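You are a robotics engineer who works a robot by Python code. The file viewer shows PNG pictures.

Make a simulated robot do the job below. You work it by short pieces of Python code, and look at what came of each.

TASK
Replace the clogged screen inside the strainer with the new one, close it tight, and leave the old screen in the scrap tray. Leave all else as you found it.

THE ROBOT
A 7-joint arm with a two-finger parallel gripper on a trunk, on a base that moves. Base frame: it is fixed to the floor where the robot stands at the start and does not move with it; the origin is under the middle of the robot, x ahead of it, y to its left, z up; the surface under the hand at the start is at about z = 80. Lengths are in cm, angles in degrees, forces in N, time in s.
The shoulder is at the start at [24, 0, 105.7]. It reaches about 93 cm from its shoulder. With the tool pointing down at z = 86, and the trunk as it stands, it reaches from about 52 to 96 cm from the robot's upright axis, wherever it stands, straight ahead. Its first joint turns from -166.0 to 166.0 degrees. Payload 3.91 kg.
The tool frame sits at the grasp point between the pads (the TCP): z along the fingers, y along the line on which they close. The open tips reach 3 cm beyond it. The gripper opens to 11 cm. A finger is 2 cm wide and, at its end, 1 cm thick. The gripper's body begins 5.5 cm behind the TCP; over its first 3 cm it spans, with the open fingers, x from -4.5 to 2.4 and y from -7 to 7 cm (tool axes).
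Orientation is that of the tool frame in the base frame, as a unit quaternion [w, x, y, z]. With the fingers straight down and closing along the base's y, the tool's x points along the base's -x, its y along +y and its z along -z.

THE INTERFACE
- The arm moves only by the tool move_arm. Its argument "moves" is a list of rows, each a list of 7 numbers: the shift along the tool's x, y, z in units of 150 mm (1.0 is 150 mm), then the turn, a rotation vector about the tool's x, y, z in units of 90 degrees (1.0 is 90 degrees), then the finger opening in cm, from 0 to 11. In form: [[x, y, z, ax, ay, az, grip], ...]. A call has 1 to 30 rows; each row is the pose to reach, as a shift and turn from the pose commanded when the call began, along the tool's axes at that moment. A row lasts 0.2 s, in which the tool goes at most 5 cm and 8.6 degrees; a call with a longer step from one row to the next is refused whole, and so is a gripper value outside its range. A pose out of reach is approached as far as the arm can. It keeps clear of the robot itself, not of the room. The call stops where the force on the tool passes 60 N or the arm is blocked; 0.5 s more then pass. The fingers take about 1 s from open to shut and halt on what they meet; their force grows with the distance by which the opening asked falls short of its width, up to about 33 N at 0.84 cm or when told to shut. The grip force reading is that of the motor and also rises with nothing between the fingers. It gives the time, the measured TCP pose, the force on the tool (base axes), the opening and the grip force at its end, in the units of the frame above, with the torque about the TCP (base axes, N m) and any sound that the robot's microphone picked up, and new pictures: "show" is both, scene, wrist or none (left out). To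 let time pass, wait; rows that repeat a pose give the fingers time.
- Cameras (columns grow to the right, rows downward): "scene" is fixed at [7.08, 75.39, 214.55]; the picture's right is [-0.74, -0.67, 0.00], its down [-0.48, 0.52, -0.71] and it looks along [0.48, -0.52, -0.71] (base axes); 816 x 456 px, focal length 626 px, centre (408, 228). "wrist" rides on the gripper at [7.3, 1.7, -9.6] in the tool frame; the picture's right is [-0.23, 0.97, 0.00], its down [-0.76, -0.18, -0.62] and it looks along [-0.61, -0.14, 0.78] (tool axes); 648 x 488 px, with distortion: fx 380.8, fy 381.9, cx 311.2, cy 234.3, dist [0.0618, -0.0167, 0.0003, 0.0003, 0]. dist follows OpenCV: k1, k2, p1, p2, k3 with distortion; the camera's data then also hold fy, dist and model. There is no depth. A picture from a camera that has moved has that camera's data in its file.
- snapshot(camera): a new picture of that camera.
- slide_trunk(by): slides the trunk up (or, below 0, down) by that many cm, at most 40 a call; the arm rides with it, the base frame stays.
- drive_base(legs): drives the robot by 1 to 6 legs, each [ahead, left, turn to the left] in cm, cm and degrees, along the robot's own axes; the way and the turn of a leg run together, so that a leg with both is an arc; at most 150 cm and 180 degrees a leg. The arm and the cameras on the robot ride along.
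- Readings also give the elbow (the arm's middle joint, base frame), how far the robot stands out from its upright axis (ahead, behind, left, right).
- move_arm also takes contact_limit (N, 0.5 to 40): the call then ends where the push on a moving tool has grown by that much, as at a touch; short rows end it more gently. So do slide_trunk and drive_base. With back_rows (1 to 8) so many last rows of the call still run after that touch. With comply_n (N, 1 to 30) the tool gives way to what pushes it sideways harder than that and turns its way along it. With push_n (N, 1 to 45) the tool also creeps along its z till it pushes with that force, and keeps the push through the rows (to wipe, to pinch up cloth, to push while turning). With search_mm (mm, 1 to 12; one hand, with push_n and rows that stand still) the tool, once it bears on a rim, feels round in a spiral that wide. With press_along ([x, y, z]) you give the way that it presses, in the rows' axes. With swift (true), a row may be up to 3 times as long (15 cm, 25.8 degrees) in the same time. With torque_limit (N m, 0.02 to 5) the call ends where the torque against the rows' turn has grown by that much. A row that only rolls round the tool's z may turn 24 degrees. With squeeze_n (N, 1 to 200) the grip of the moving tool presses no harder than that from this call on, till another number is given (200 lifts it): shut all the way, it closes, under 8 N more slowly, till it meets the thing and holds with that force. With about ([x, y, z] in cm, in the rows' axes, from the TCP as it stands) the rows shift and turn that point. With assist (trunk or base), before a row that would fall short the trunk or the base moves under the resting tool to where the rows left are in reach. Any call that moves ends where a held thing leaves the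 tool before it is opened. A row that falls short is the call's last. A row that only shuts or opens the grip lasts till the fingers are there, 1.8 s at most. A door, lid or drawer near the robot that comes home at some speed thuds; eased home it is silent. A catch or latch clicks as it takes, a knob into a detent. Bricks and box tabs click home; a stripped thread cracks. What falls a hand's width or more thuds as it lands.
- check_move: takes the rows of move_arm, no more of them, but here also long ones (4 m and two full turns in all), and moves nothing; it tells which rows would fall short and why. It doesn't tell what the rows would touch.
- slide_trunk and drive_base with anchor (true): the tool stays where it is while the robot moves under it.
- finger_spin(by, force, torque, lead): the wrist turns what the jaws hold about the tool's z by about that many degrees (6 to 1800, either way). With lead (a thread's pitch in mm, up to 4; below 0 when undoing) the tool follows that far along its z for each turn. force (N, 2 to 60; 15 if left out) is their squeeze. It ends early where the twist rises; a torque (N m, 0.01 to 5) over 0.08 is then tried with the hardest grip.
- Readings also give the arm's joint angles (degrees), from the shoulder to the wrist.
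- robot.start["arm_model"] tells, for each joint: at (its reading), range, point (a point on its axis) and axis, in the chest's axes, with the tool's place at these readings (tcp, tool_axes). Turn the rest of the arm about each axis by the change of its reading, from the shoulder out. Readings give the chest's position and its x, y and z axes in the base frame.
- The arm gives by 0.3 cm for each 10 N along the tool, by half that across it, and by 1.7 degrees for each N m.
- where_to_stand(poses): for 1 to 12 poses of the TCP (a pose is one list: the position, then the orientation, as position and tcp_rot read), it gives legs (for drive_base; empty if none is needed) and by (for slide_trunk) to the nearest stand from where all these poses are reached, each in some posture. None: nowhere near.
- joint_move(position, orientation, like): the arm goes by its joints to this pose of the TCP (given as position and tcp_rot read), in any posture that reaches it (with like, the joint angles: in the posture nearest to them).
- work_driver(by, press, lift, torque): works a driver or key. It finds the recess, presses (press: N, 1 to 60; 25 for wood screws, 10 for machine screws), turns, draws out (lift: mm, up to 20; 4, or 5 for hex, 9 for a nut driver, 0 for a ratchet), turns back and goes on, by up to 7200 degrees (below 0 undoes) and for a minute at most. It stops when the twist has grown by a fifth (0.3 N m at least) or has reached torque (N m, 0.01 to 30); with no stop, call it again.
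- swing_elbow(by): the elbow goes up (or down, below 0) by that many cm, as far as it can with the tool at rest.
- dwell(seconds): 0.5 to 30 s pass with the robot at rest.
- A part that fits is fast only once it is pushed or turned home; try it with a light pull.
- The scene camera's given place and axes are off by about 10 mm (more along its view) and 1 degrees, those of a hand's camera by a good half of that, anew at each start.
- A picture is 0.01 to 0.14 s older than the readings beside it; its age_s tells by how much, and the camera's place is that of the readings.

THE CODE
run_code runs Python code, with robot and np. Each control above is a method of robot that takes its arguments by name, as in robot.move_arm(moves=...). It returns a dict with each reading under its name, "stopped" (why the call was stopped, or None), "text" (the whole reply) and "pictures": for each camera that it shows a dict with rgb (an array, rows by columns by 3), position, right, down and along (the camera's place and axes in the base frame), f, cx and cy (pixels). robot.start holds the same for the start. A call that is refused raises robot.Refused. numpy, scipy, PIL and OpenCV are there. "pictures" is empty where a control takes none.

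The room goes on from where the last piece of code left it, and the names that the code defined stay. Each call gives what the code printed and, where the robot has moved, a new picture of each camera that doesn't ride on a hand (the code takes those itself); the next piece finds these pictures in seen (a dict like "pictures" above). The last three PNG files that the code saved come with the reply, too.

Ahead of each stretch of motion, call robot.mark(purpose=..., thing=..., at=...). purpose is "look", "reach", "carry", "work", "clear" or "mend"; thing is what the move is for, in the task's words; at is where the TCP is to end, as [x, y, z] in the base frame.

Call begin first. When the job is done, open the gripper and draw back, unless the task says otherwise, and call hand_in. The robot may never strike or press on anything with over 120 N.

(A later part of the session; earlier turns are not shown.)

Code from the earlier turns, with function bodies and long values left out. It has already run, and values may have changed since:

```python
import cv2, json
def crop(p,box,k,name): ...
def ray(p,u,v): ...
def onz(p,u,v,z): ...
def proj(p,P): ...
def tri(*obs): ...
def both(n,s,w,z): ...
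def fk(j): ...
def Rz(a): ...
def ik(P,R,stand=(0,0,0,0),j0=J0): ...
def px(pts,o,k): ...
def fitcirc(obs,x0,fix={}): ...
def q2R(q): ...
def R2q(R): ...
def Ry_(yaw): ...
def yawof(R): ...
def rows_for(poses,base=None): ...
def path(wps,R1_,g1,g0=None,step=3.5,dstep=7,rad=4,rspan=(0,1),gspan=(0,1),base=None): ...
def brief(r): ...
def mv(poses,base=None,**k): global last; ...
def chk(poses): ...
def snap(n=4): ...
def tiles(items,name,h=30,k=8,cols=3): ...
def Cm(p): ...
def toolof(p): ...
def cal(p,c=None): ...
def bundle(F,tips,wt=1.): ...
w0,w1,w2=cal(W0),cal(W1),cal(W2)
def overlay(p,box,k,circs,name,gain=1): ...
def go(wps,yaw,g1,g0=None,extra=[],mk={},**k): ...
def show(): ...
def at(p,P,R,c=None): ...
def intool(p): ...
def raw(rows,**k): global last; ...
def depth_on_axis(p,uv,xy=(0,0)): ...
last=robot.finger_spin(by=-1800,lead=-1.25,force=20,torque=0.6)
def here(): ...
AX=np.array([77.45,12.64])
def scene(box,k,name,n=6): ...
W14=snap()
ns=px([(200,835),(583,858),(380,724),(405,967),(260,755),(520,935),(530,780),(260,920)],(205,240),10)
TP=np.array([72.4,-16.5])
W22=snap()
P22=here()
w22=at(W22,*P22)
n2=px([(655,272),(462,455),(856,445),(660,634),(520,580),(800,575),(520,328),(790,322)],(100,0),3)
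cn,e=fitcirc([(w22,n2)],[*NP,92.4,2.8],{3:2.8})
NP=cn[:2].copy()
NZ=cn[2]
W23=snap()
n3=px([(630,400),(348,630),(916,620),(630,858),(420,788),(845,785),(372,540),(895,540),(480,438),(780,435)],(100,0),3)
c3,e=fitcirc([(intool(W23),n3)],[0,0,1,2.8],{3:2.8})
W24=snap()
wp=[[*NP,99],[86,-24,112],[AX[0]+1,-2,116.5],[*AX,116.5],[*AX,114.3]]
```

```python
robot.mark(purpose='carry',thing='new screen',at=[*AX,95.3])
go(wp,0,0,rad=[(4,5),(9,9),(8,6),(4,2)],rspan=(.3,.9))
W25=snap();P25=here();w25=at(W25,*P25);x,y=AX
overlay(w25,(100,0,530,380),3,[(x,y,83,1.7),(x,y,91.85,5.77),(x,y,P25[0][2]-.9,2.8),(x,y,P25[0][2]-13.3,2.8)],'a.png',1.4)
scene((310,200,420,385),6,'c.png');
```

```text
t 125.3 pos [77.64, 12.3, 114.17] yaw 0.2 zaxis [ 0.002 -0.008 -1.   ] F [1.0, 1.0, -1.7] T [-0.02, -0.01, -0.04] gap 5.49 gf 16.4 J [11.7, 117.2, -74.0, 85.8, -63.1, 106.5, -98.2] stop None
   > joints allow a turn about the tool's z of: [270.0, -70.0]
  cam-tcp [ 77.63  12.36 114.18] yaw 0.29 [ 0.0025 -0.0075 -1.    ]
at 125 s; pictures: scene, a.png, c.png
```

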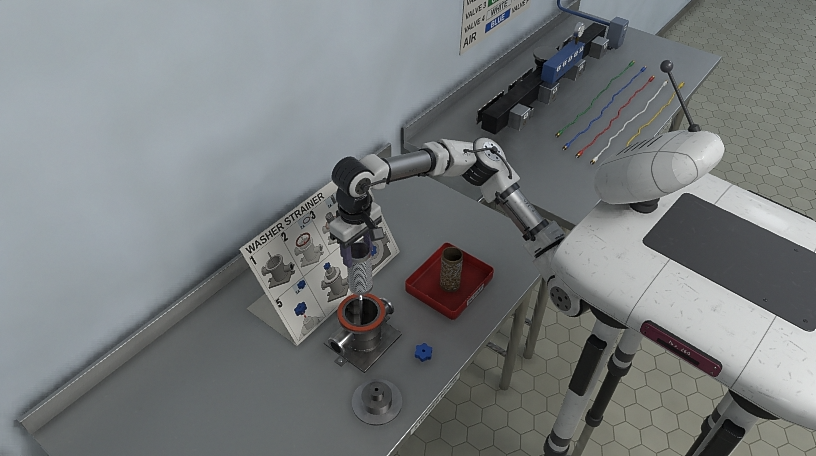

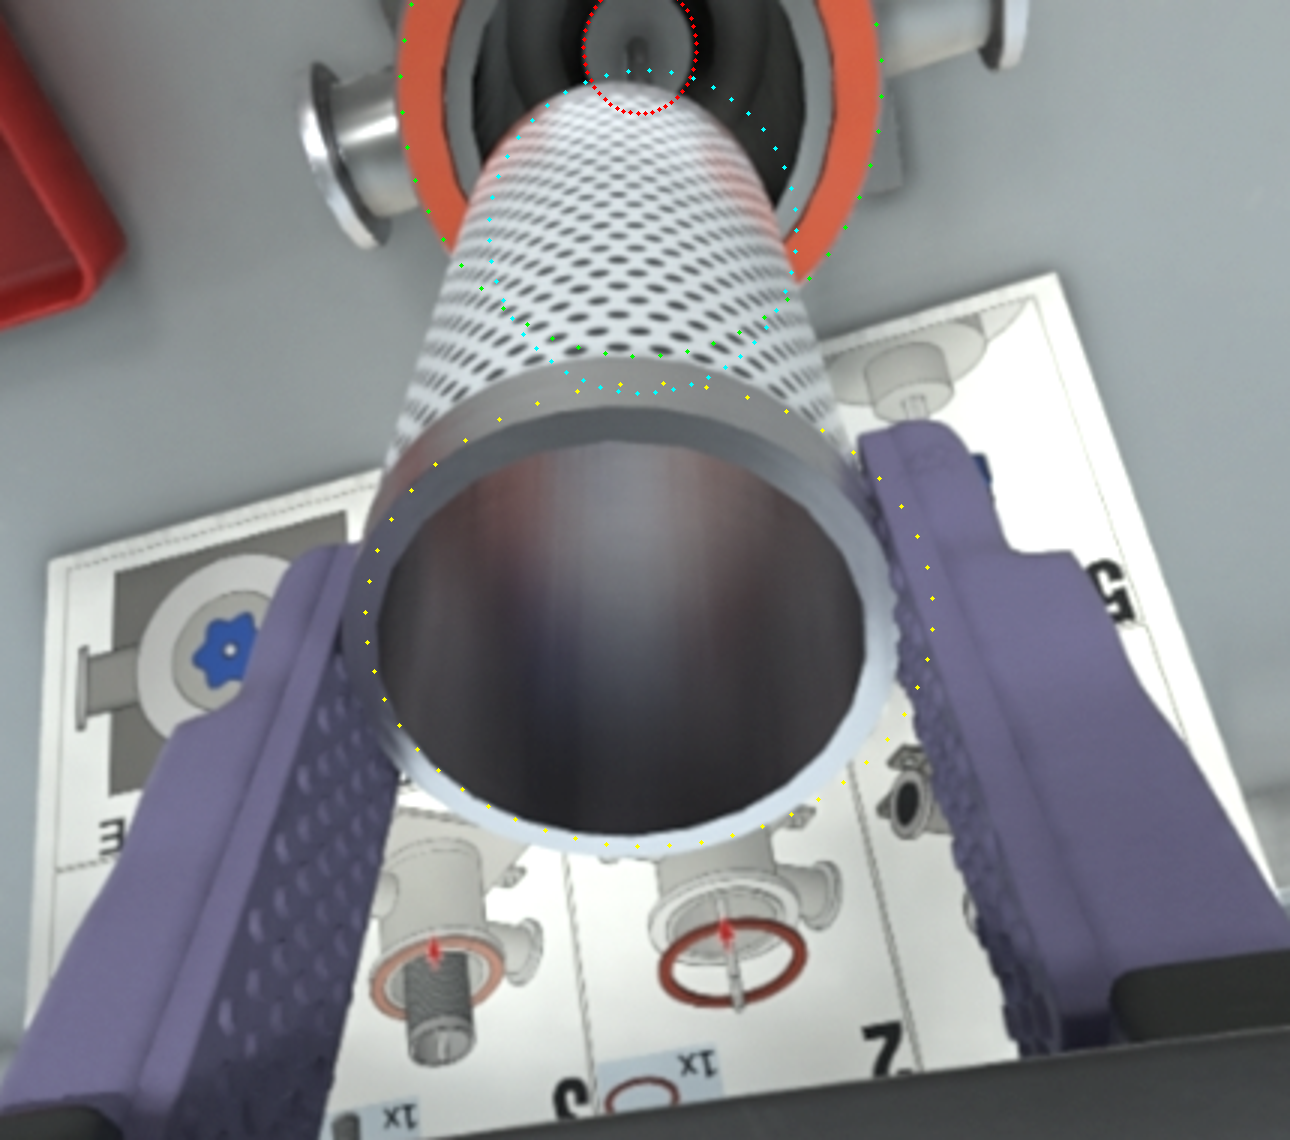

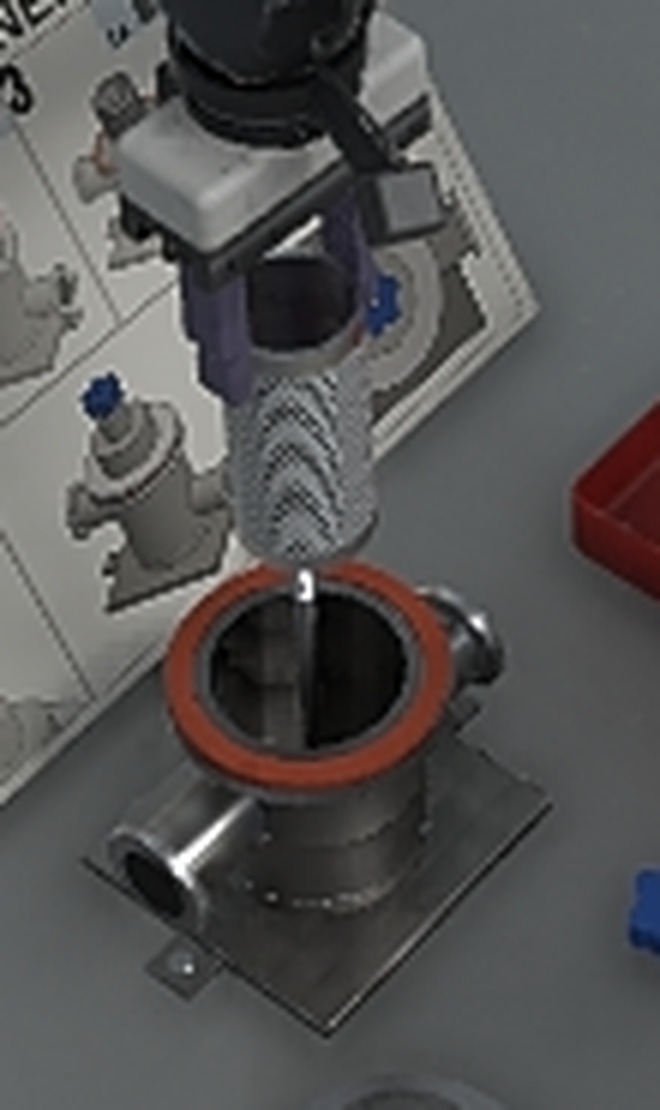

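```python
go([[*AX,110],[*AX,98.5]],0,0,step=2.2,rad=1)
W26=snap();P26=here();w26=at(W26,*P26)
overlay(w26,(100,0,530,380),3,[(x,y,99.2,.4),(x,y,91.85,5.77),(x,y,P26[0][2]-.9,2.8),(x,y,P26[0][2]-13.3,2.8)],'a.png',1.4)
```

```text
t 127.7 pos [77.34, 12.8, 98.52] yaw -0.3 zaxis [-0.004 -0.002 -1.   ] F [0.1, -0.4, -0.9] T [-0.03, 0.0, -0.02] gap 5.49 gf 15.9 J [14.3, 105.7, -83.7, 100.3, -73.2, 93.2, -92.2] stop None
   > joints allow a turn about the tool's z of: [270.0, -80.0]
  cam-tcp [77.34 12.84 98.55] yaw -0.22 [-0.0034 -0.001  -1.    ]
at 128 s; pictures: scene, a.png
```

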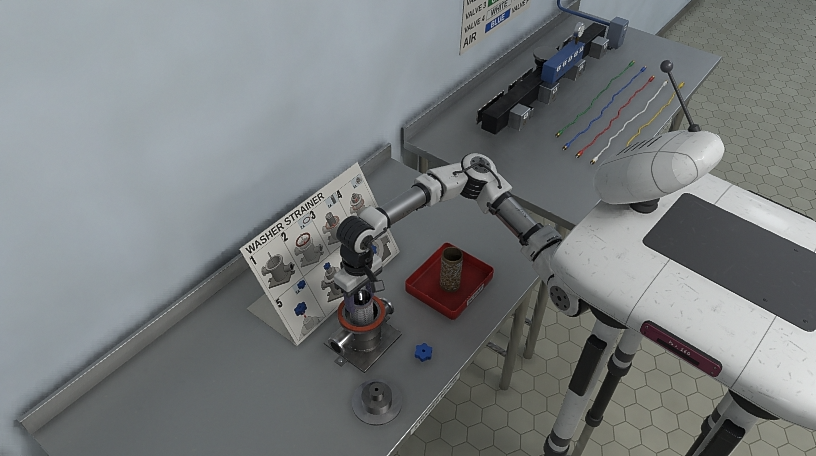

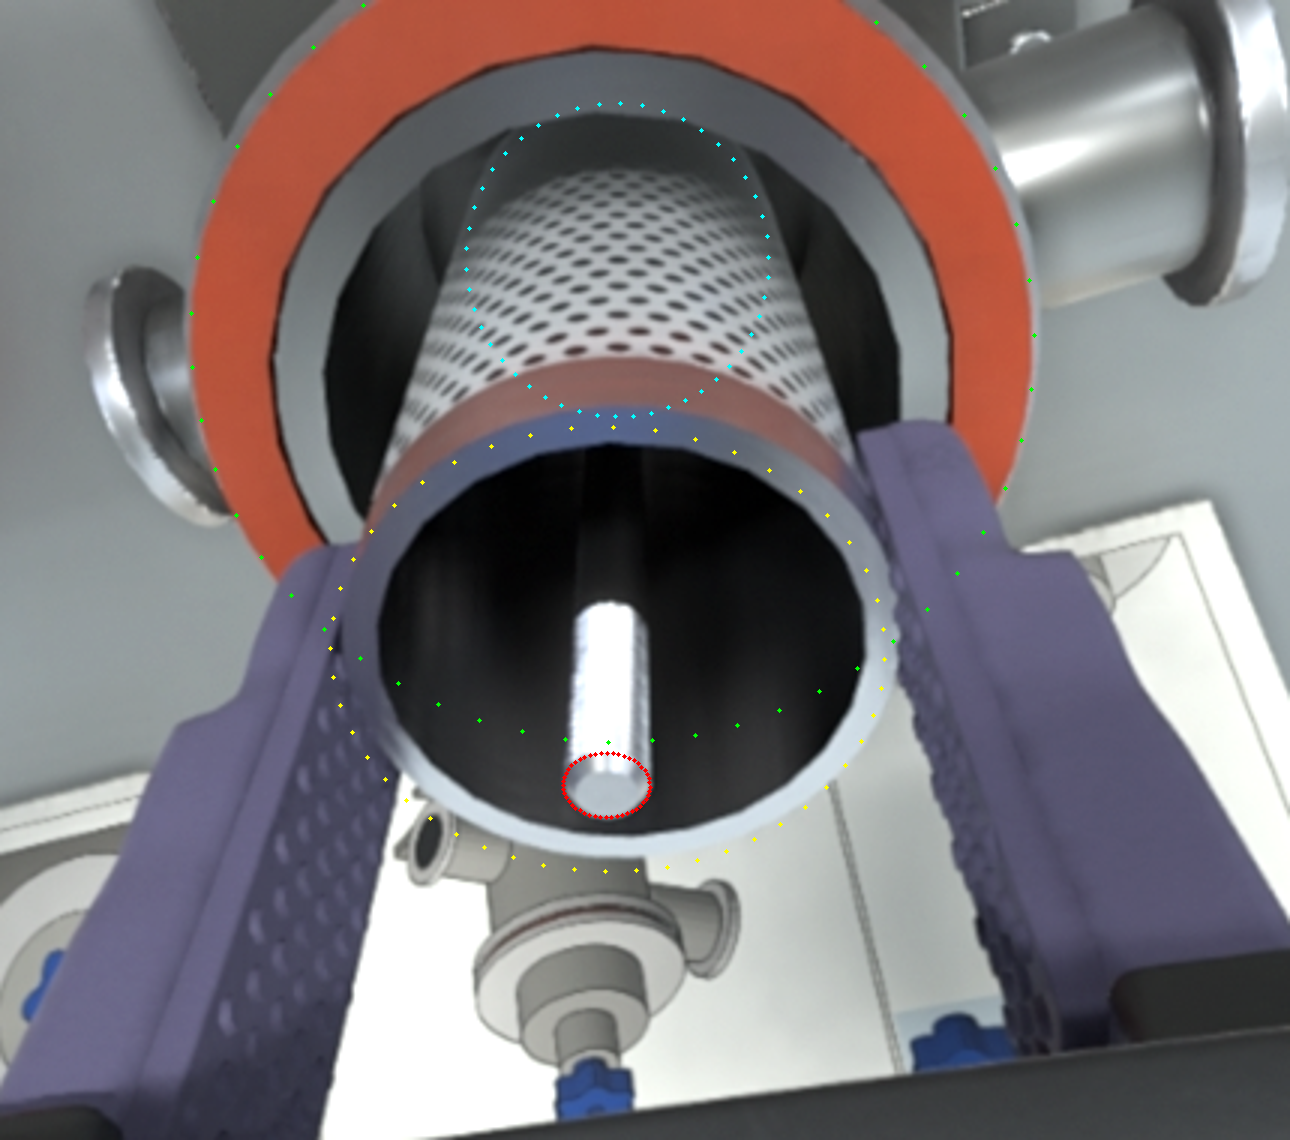

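```python
zs=np.r_[.3,.7,1.1,1.5,1.9,2.3,np.arange(2.6,4.01,.2)]
raw([[-.18*min(1,z/.7),-.14*min(1,z/.7),z,0,0,0,0] for z in zs],contact_limit=5)
W27=snap();P27=here();w27=at(W27,*P27)
overlay(w27,(100,0,530,380),3,[(x,y,99.2,.4),(x,y,91.85,5.77),(x,y,94.35,2.8)],'a.png',1.4)
```

```text
t 130.8 pos [77.4, 12.83, 95.21] yaw -0.3 zaxis [-0.002 -0.004 -1.   ] F [1.3, -1.0, -0.6] T [-0.15, -0.06, 0.0] gap 5.49 gf 16.1 J [14.2, 103.5, -86.5, 101.7, -76.0, 90.9, -91.6] stop stopped in row 13: the force on the tool changed by as much as was asked; the commanded pose now lies on the row's line, as far along as the tool got
   > joints allow a turn about the tool's z of: [270.0, -80.0]
   > stopped in row 13: the force on the tool changed by as much as was asked; the commanded pose now lies on the row's line, as far along as the tool got
  cam-tcp [77.43 12.83 95.22] yaw -0.25 [-0.0015 -0.0043 -1.    ]
at 131 s; pictures: scene, a.png
```

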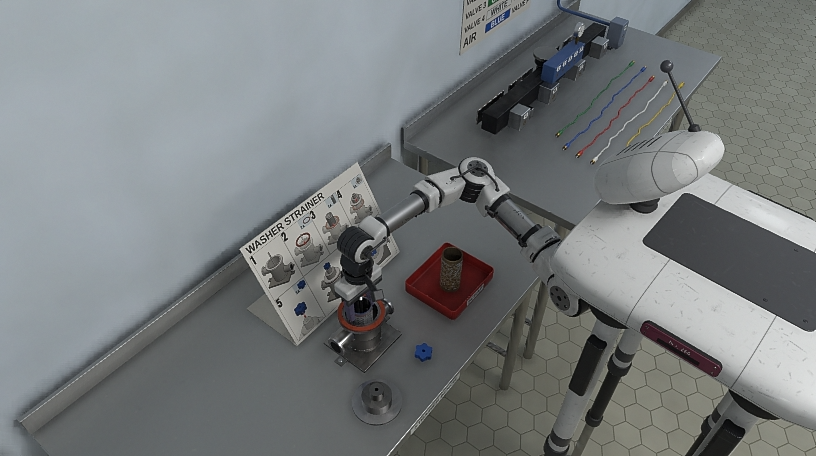

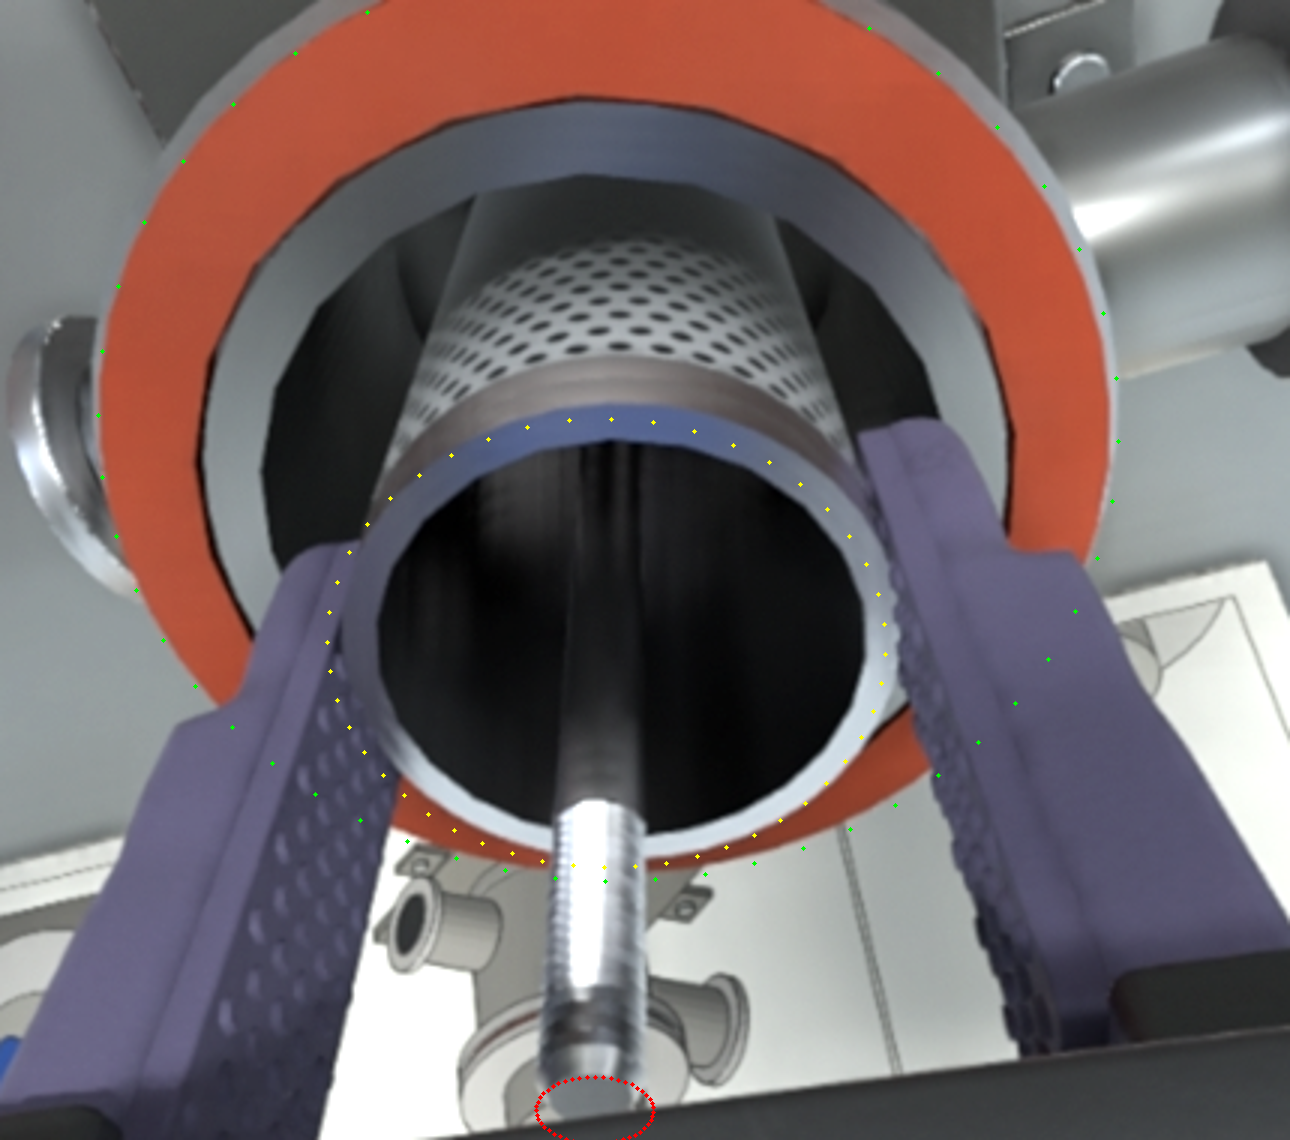

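```python
raw([[-.08,-.15,.1,0,0,0,0],[-.08,-.15,.1,0,0,0,7.3]])
W28=snap();P28=here();w28=at(W28,*P28)
overlay(w28,(100,0,530,380),3,[(x,y,99.2,.4),(x,y,91.85,5.77),(x,y,94.35,2.8)],'a.png',1.4)
```

```text
t 131.7 pos [77.6, 12.68, 95.22] yaw -0.2 zaxis [-0.002  0.008 -1.   ] F [0.1, 0.7, -0.4] T [-0.02, -0.01, -0.01] gap 7.26 gf 0.1 J [14.8, 103.2, -86.3, 102.1, -76.2, 90.3, -91.7] stop None
   > joints allow a turn about the tool's z of: [270.0, -80.0]
  cam-tcp [77.57 12.66 95.17] yaw -0.21 [-0.0018  0.0079 -1.    ]
at 132 s; pictures: scene, a.png
```

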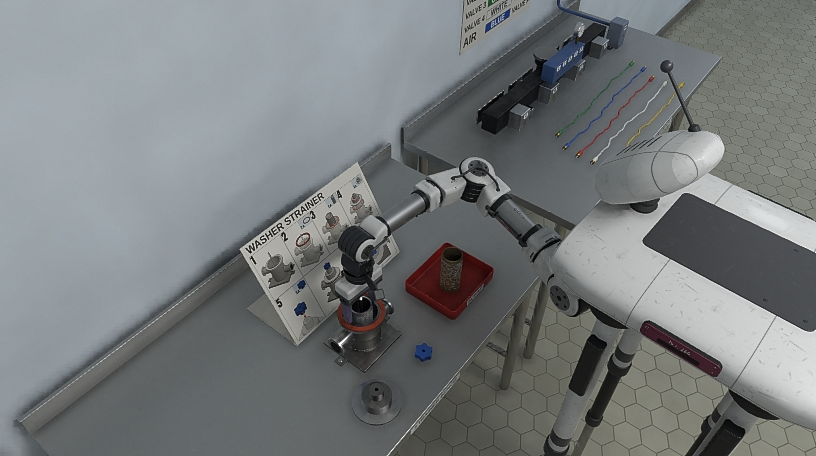

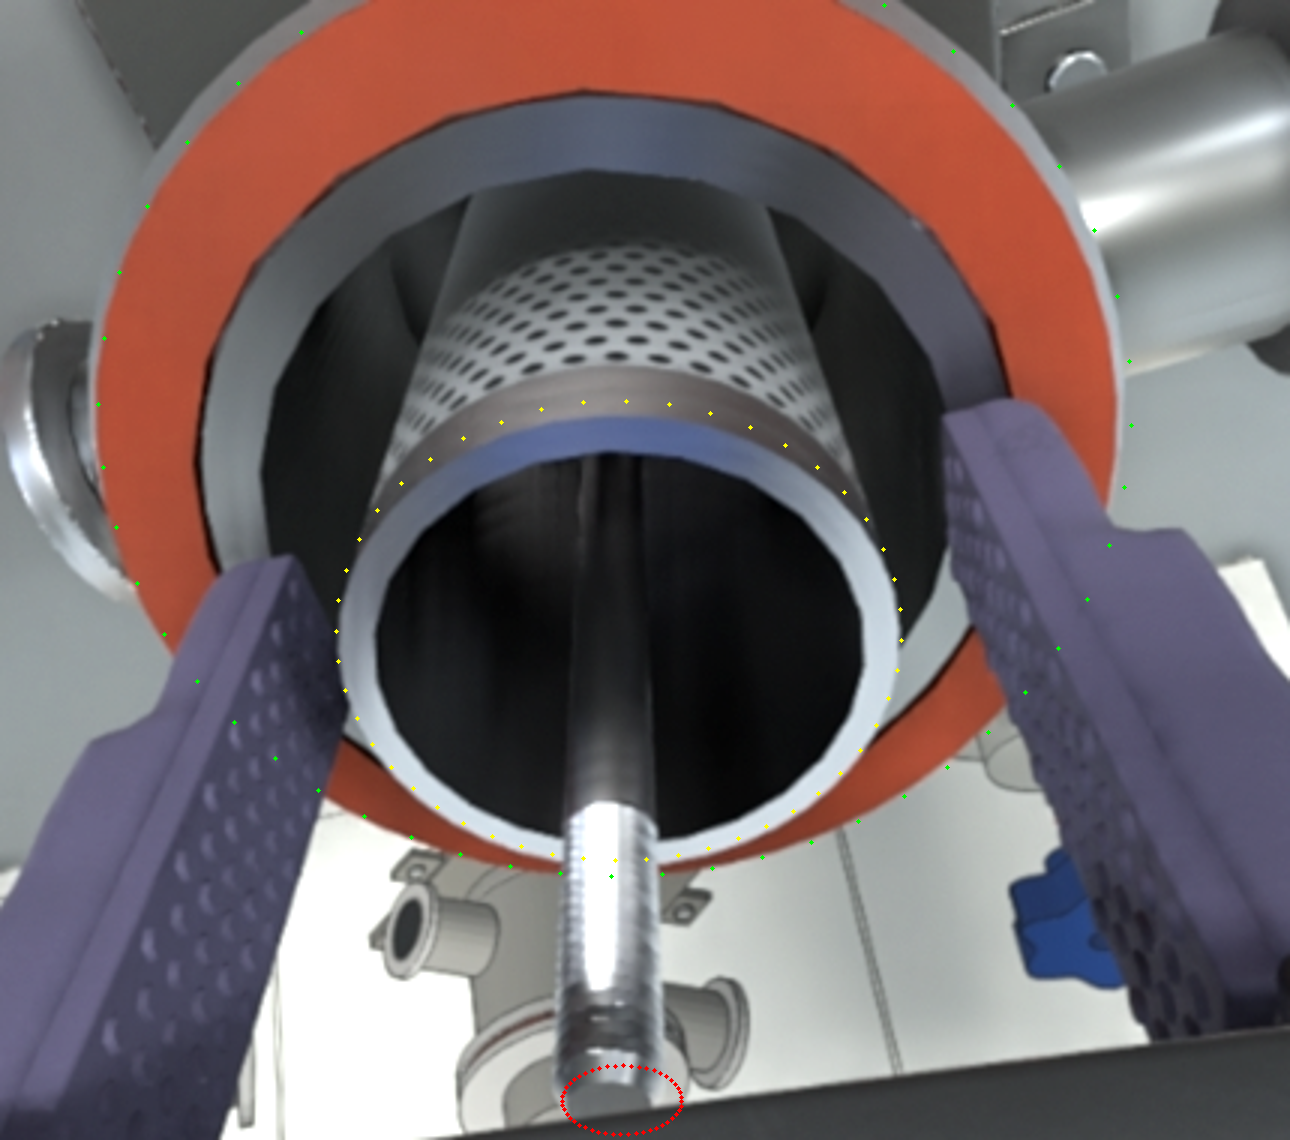

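```python
CP2=np.array([62.25,23.08])
robot.mark(purpose='reach',thing='strainer cover',at=[*CP2,86.5])
go([[*AX,106.5],[*CP2,106.5],[*CP2,88]],0,5.5,7.3,rad=[(3,5),(6,10)],gspan=(.4,.8))
W29=snap();P29=here();h=P29[0][2]-86.45
overlay(intool(W29),(100,0,530,330),3,[(0,0,.8+h,1.7),(0,0,3.2+h,3.6),(0,0,6+h,6),(0,0,.8+h,.45)],'a.png',1.4)
scene((320,270,450,410),7,'c.png');
```

```text
t 135.5 pos [62.31, 22.98, 87.78] yaw -0.0 zaxis [ 0.    -0.008 -1.   ] F [-0.2, -0.7, 0.4] T [-0.03, -0.03, -0.06] gap 5.42 gf 0.0 J [-4.9, 99.7, -93.5, 108.8, -81.7, 84.0, -66.8] stop None
   > joints allow a turn about the tool's z of: [240.0, -100.0]
  cam-tcp [62.31 22.95 87.79] yaw 0.07 [ 0.001  -0.0072 -1.    ]
at 136 s; pictures: scene, a.png, c.png
```

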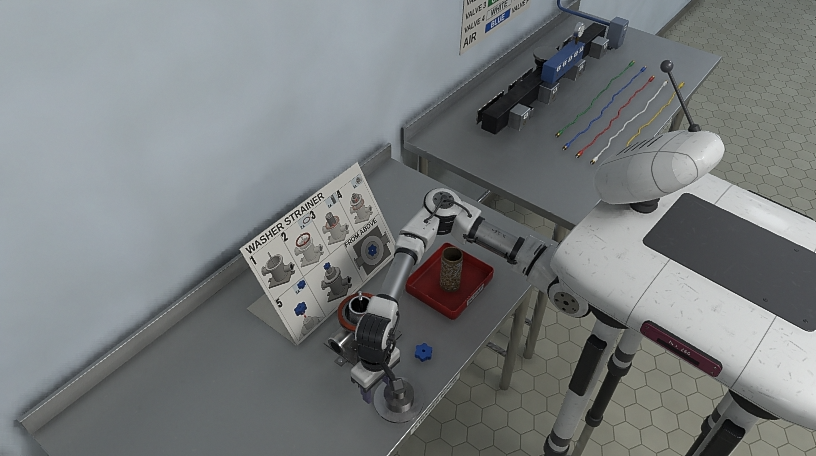

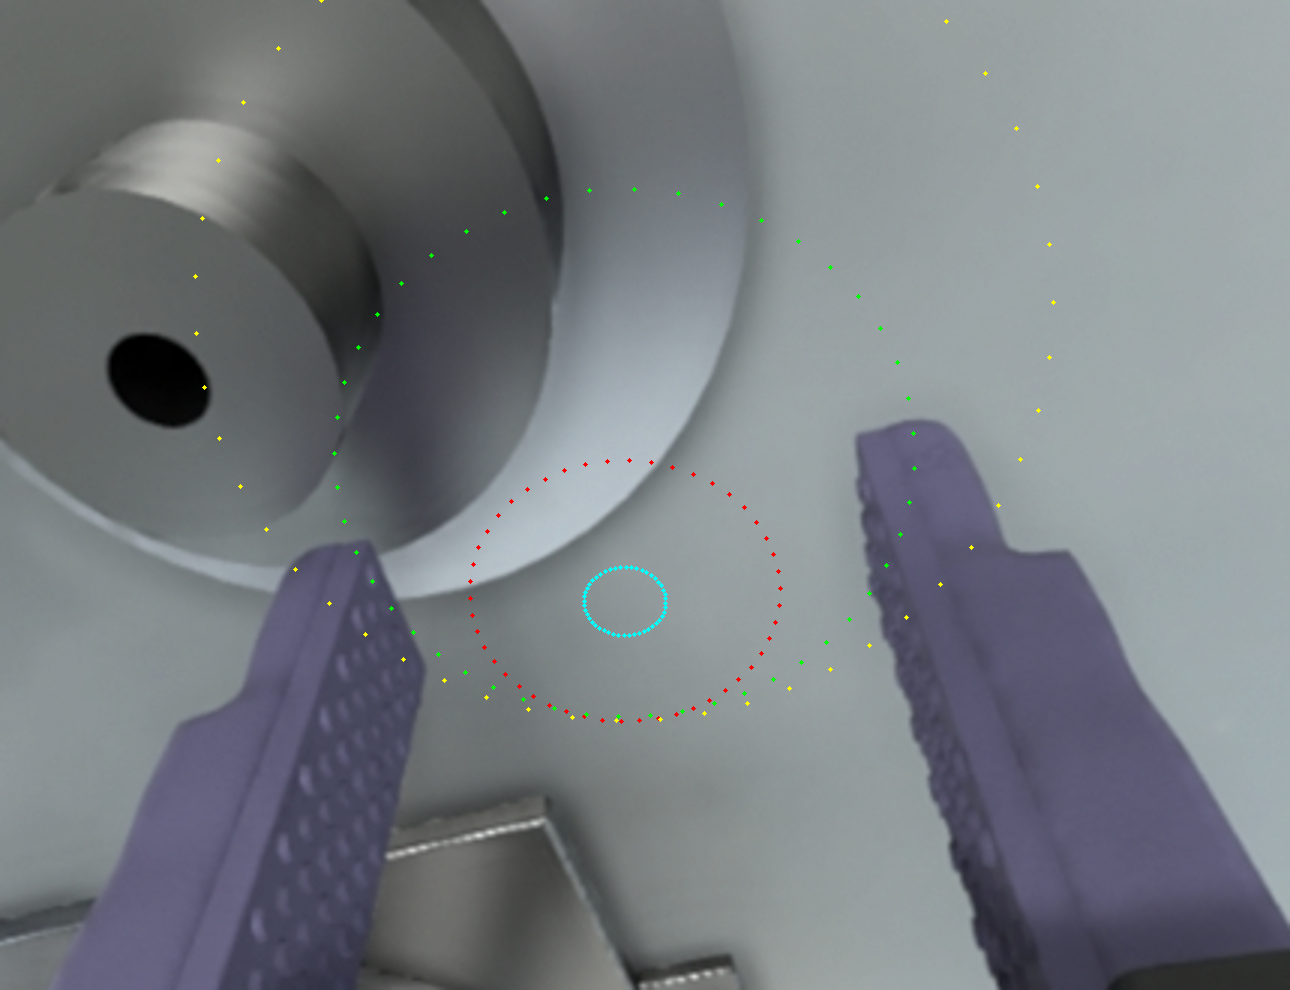

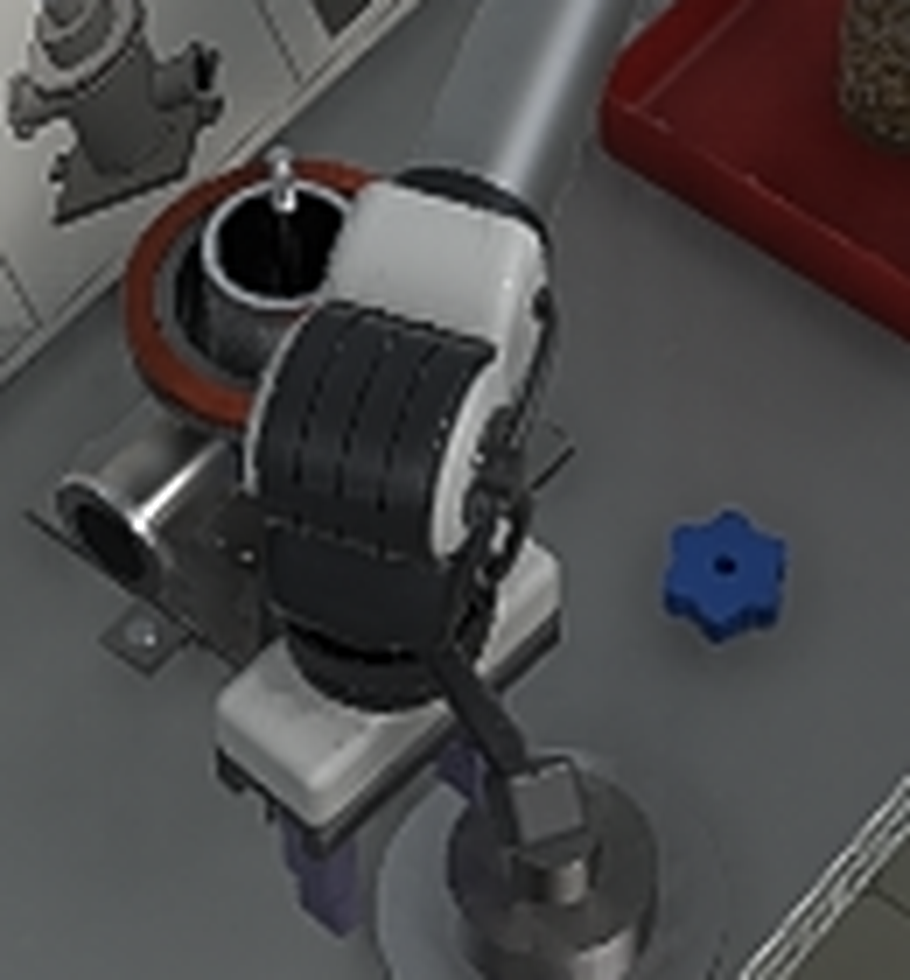

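```python
w29=at(W29,*P29)
print('hole',onz(w29,100+159/3,380/3,85.65))
nk3=px([(100,188),(230,228),(320,320),(343,400),(320,480),(20,212)],(100,0),3)
fl3=px([(722,10),(748,180),(715,370),(620,505),(500,577),(400,598),(200,578),(20,478)],(100,0),3)
print(fitcirc([(w29,nk3)],[58,20,85.65,1.7],{3:1.7}),fitcirc([(w29,fl3)],[58,20,80.45,6],{3:6}),fitcirc([(w29,fl3)],[58,20,80.45,6],{2:80.45}))
W30=snap();crop(W30,(0,0,648,488),2,'a.png');print(np.abs(W30['rgb'].astype(float)-W29['rgb']).mean())
C3=onz(w29,100+159/3,380/3,85.65)[:2]
chk(path([[62.3,C3[1],87.8],[*C3,87.8],[*C3,86.5],[*C3,110]],Ry_(0),6,rad=1))
scene((300,200,560,456),4,'c.png');
```

```text
hole [58.86142495 19.20137262 85.65      ]
(array([58.904, 19.161, 85.491,  1.7  ]), 0.007) (array([58.825, 19.19 , 80.546,  6.   ]), 0.028) (array([58.847, 19.157, 80.45 ,  6.036]), 0.028)
4.722079918032787
every row is in reach
at 136 s; pictures: scene, a.png, c.png
```

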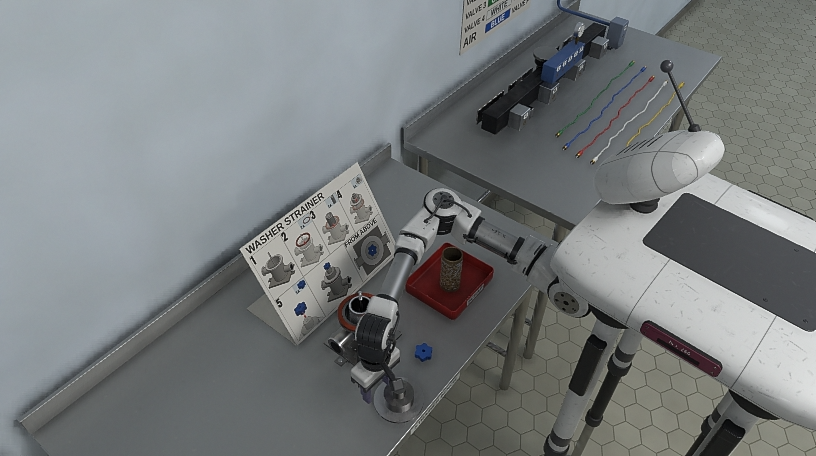

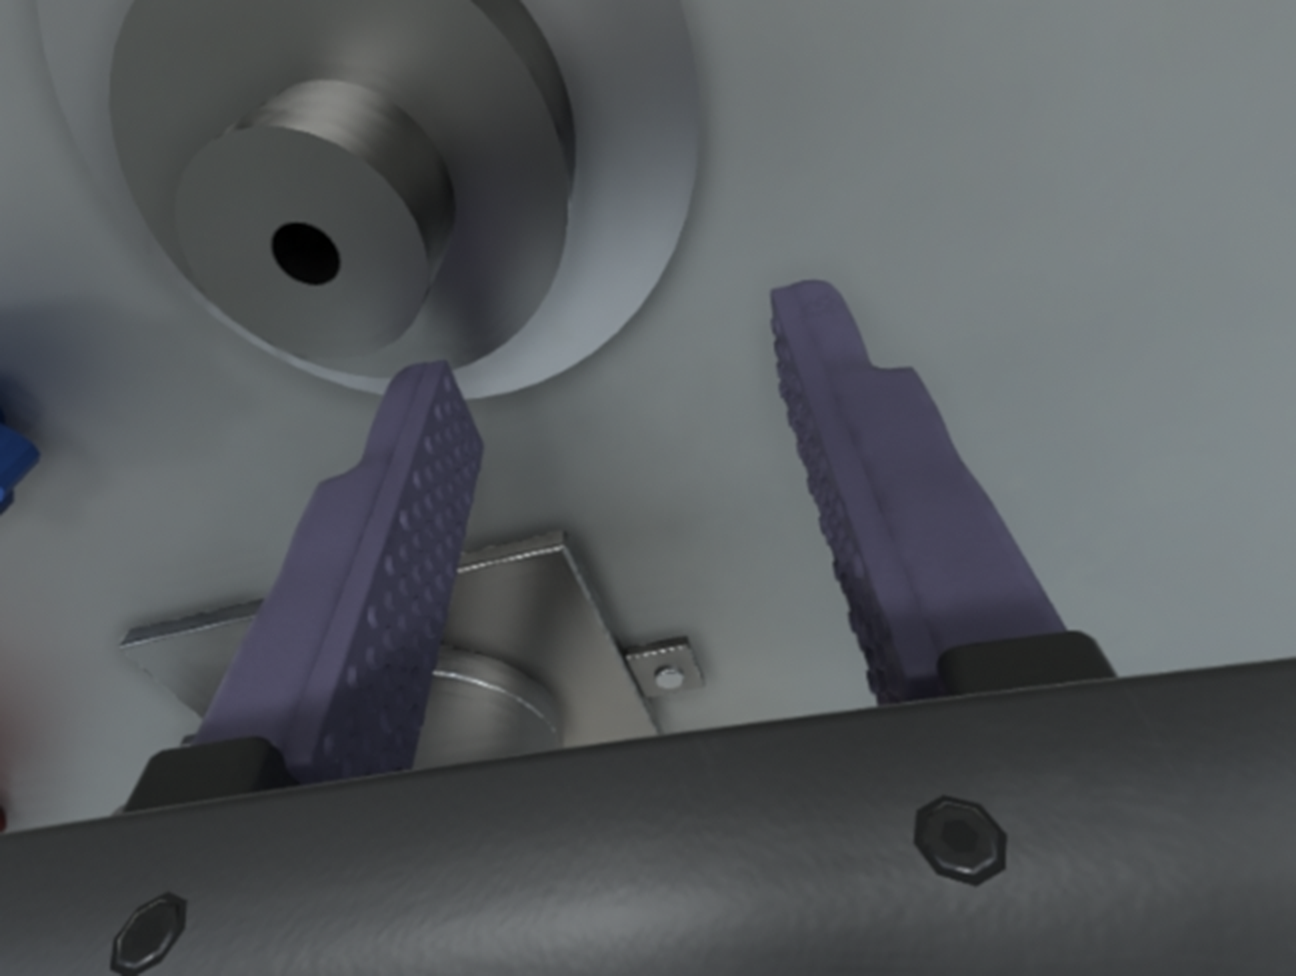

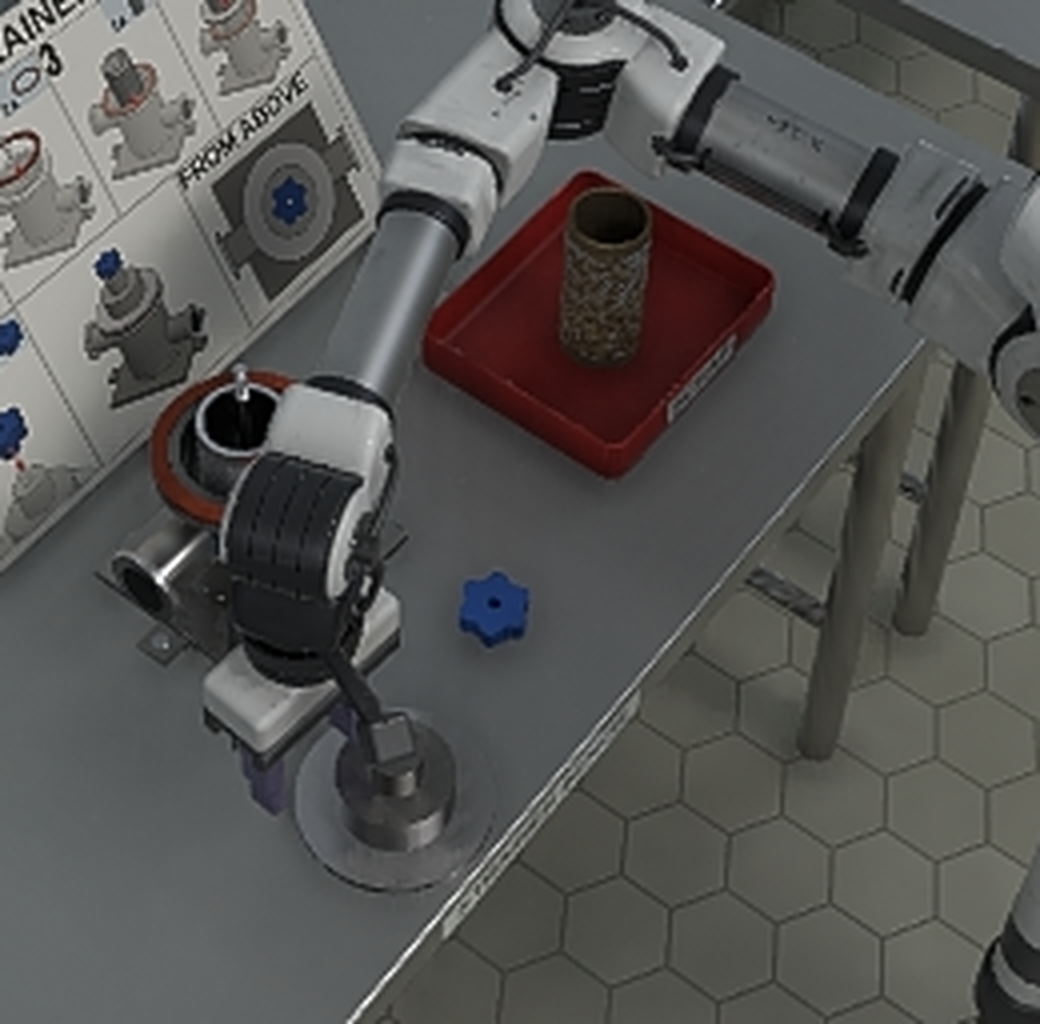

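```python
C3=np.array([58.85,19.18])
robot.mark(purpose='mend',thing='strainer cover',at=[*C3,86.55])
go([[62.3,21.8,89.7],[*C3,89.7],[*C3,86.6]],0,5.8,5.5,step=1.8,rad=1.5)
W31=snap();P31=here();h=P31[0][2]-86.45
overlay(intool(W31),(100,0,530,330),3,[(0,0,.8+h,1.7),(0,0,3.2+h,3.6),(0,0,6+h,6),(0,0,.8+h,.45)],'a.png',1.4)
def darkblob(p,uv,h=30,th=25):
    u,v=int(uv[0]),int(uv[1]);g=p['rgb'][v-h:v+h,u-h:u+h].astype(float).max(2)
    m=g<(np.percentile(g,3)+np.percentile(g,70))/2
    n,l,st,ce=cv2.connectedComponentsWithStats(m.astype(np.uint8));i=1+np.argmax(st[1:,4]);return ce[i]+[u-h+.5,v-h+.5],st[i]
for p in(W14,W31):
    uv,st=darkblob(p,(308,225));print(uv,st,onz(intool(p),*uv,.8),onz(intool(p),*uv,.8+h))
```

```text
t 137.4 pos [58.68, 19.26, 86.77] yaw 0.0 zaxis [-0.004  0.002 -1.   ] F [0.3, -0.1, -0.6] T [0.02, 0.02, 0.0] gap 5.73 gf 0.0 J [-1.3, 99.8, -93.7, 119.2, -83.0, 81.9, -60.2] stop None
   > joints allow a turn about the tool's z of: [240.0, -110.0]
  cam-tcp [58.68 19.29 86.78] yaw 0.08 [-0.0038  0.002  -1.    ]
[307.82786885 225.48852459] [ 14  18  31  25 610] [ 0.00487063 -0.01483208  0.8       ] [-0.23764553 -0.07377821  1.12534214]
[307.98741007 221.7176259 ] [ 15  15  30  24 556] [0.14227853 0.02318451 0.8       ] [-0.09535778 -0.03441152  1.12534214]
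at 137 s; pictures: scene, a.png
```

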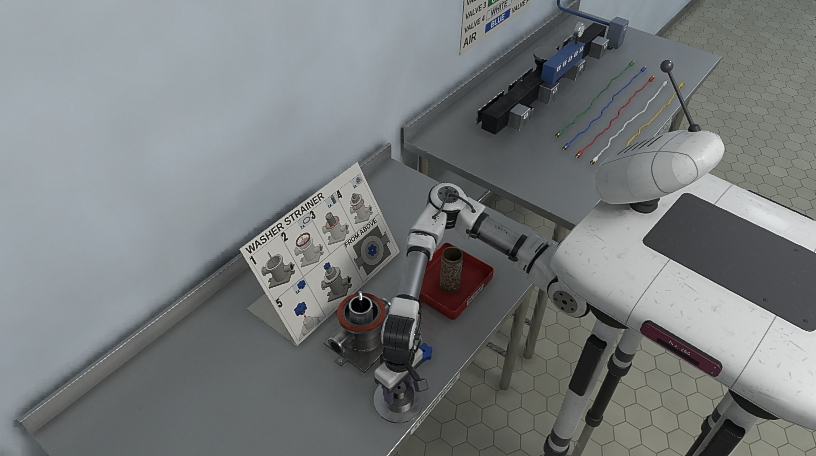

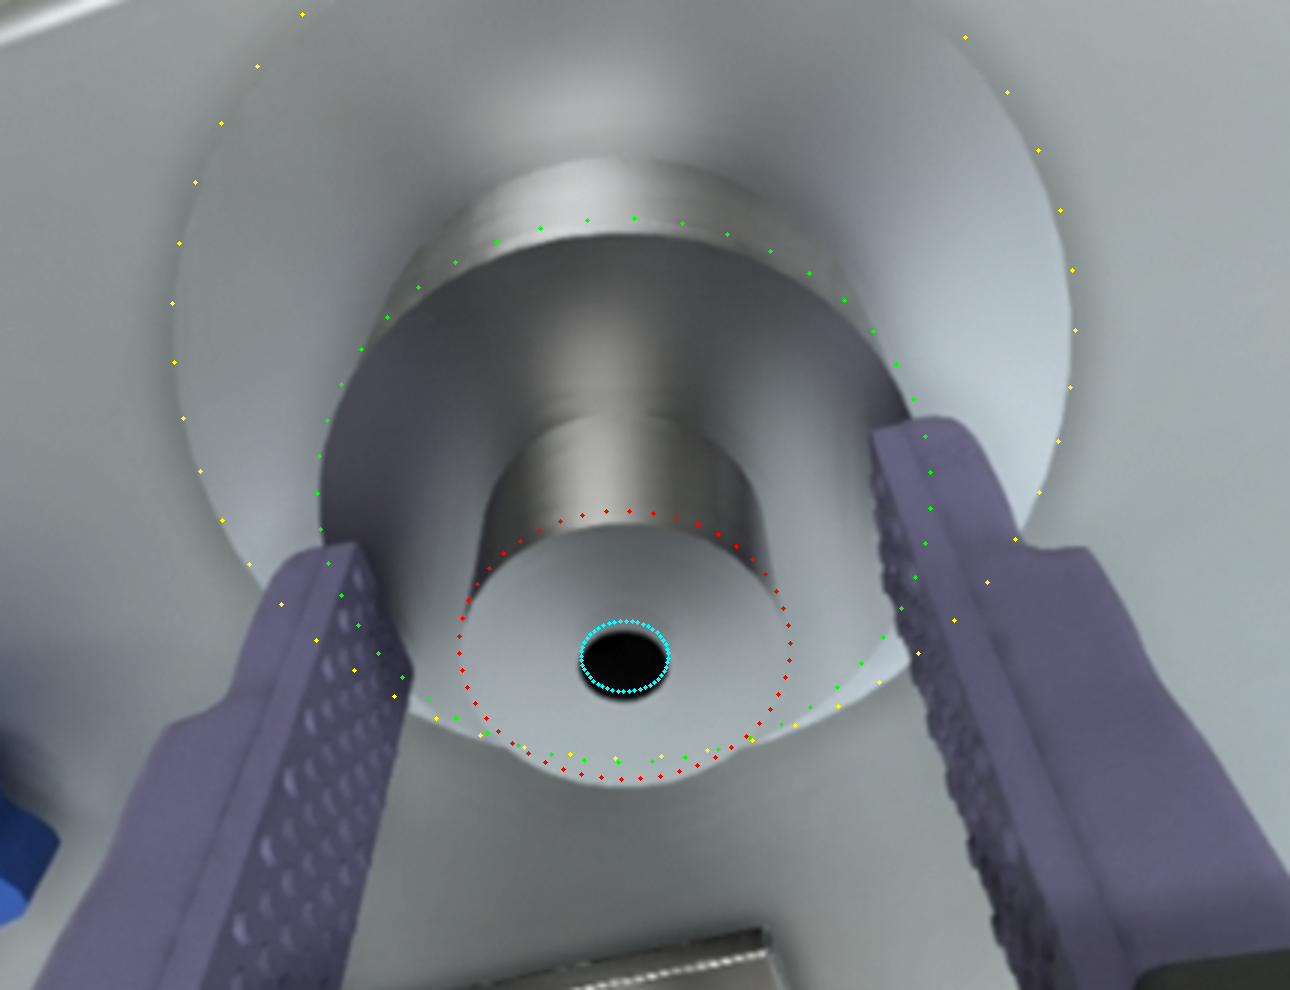

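```python
robot.mark(purpose='reach',thing='strainer cover',at=[*C3,86.55])
raw([[-.1,-.03,.22,0,0,0,4.8],[-.1,-.03,.22,0,0,0,0]],squeeze_n=200)
W32=snap();P32=here();h=P32[0][2]-86.45
uv,st=darkblob(W32,(308,225));print(uv,st,onz(intool(W32),*uv,.8+h))
if 3.2<last['finger_gap']<3.5 and last['gripper_force']>28:
    robot.mark(purpose='carry',thing='strainer cover',at=[*AX,98.4])
    go([[*C3,110.5],[*AX,110.5],[*AX,104.6]],0,0,rad=[(9,7),(5,3)],step=3)
W33=snap();P33=here()
overlay(intool(W33),(100,0,530,330),3,[(0,0,.8+h,1.7),(0,0,3.2+h,3.6),(0,0,6+h,6),(0,0,.8+h,.45)],'a.png',1.4)
scene((320,250,420,385),8,'c.png');
```

```text
t 138.1 pos [58.75, 19.44, 86.5] yaw -0.1 zaxis [-0.004  0.002 -1.   ] F [-0.1, 1.4, -0.1] T [-0.27, 0.01, 0.01] gap 3.37 gf 32.8 J [-1.4, 99.7, -93.9, 119.0, -83.1, 81.8, -60.3] stop None
   > joints allow a turn about the tool's z of: [240.0, -110.0]
  cam-tcp [58.75 19.4  86.65] yaw 0.01 [-3.5e-03  9.0e-04 -1.0e+00]
[308.07894737 222.97368421] [ 15  16  30  24 570] [-0.05084802 -0.02063301  0.99929391]
t 142.1 pos [77.42, 12.4, 104.54] yaw 0.0 zaxis [-0.004  0.002 -1.   ] F [-0.5, 0.3, -6.5] T [0.03, -0.04, 0.0] gap 3.37 gf 33.2 J [13.0, 105.0, -75.1, 96.4, -72.8, 102.5, -92.6] stop None
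   > joints allow a turn about the tool's z of: [270.0, -80.0]
  cam-tcp [ 77.45  12.44 104.53] yaw 0.09 [-0.0034  0.0011 -1.    ]
at 142 s; pictures: scene, a.png, c.png
```

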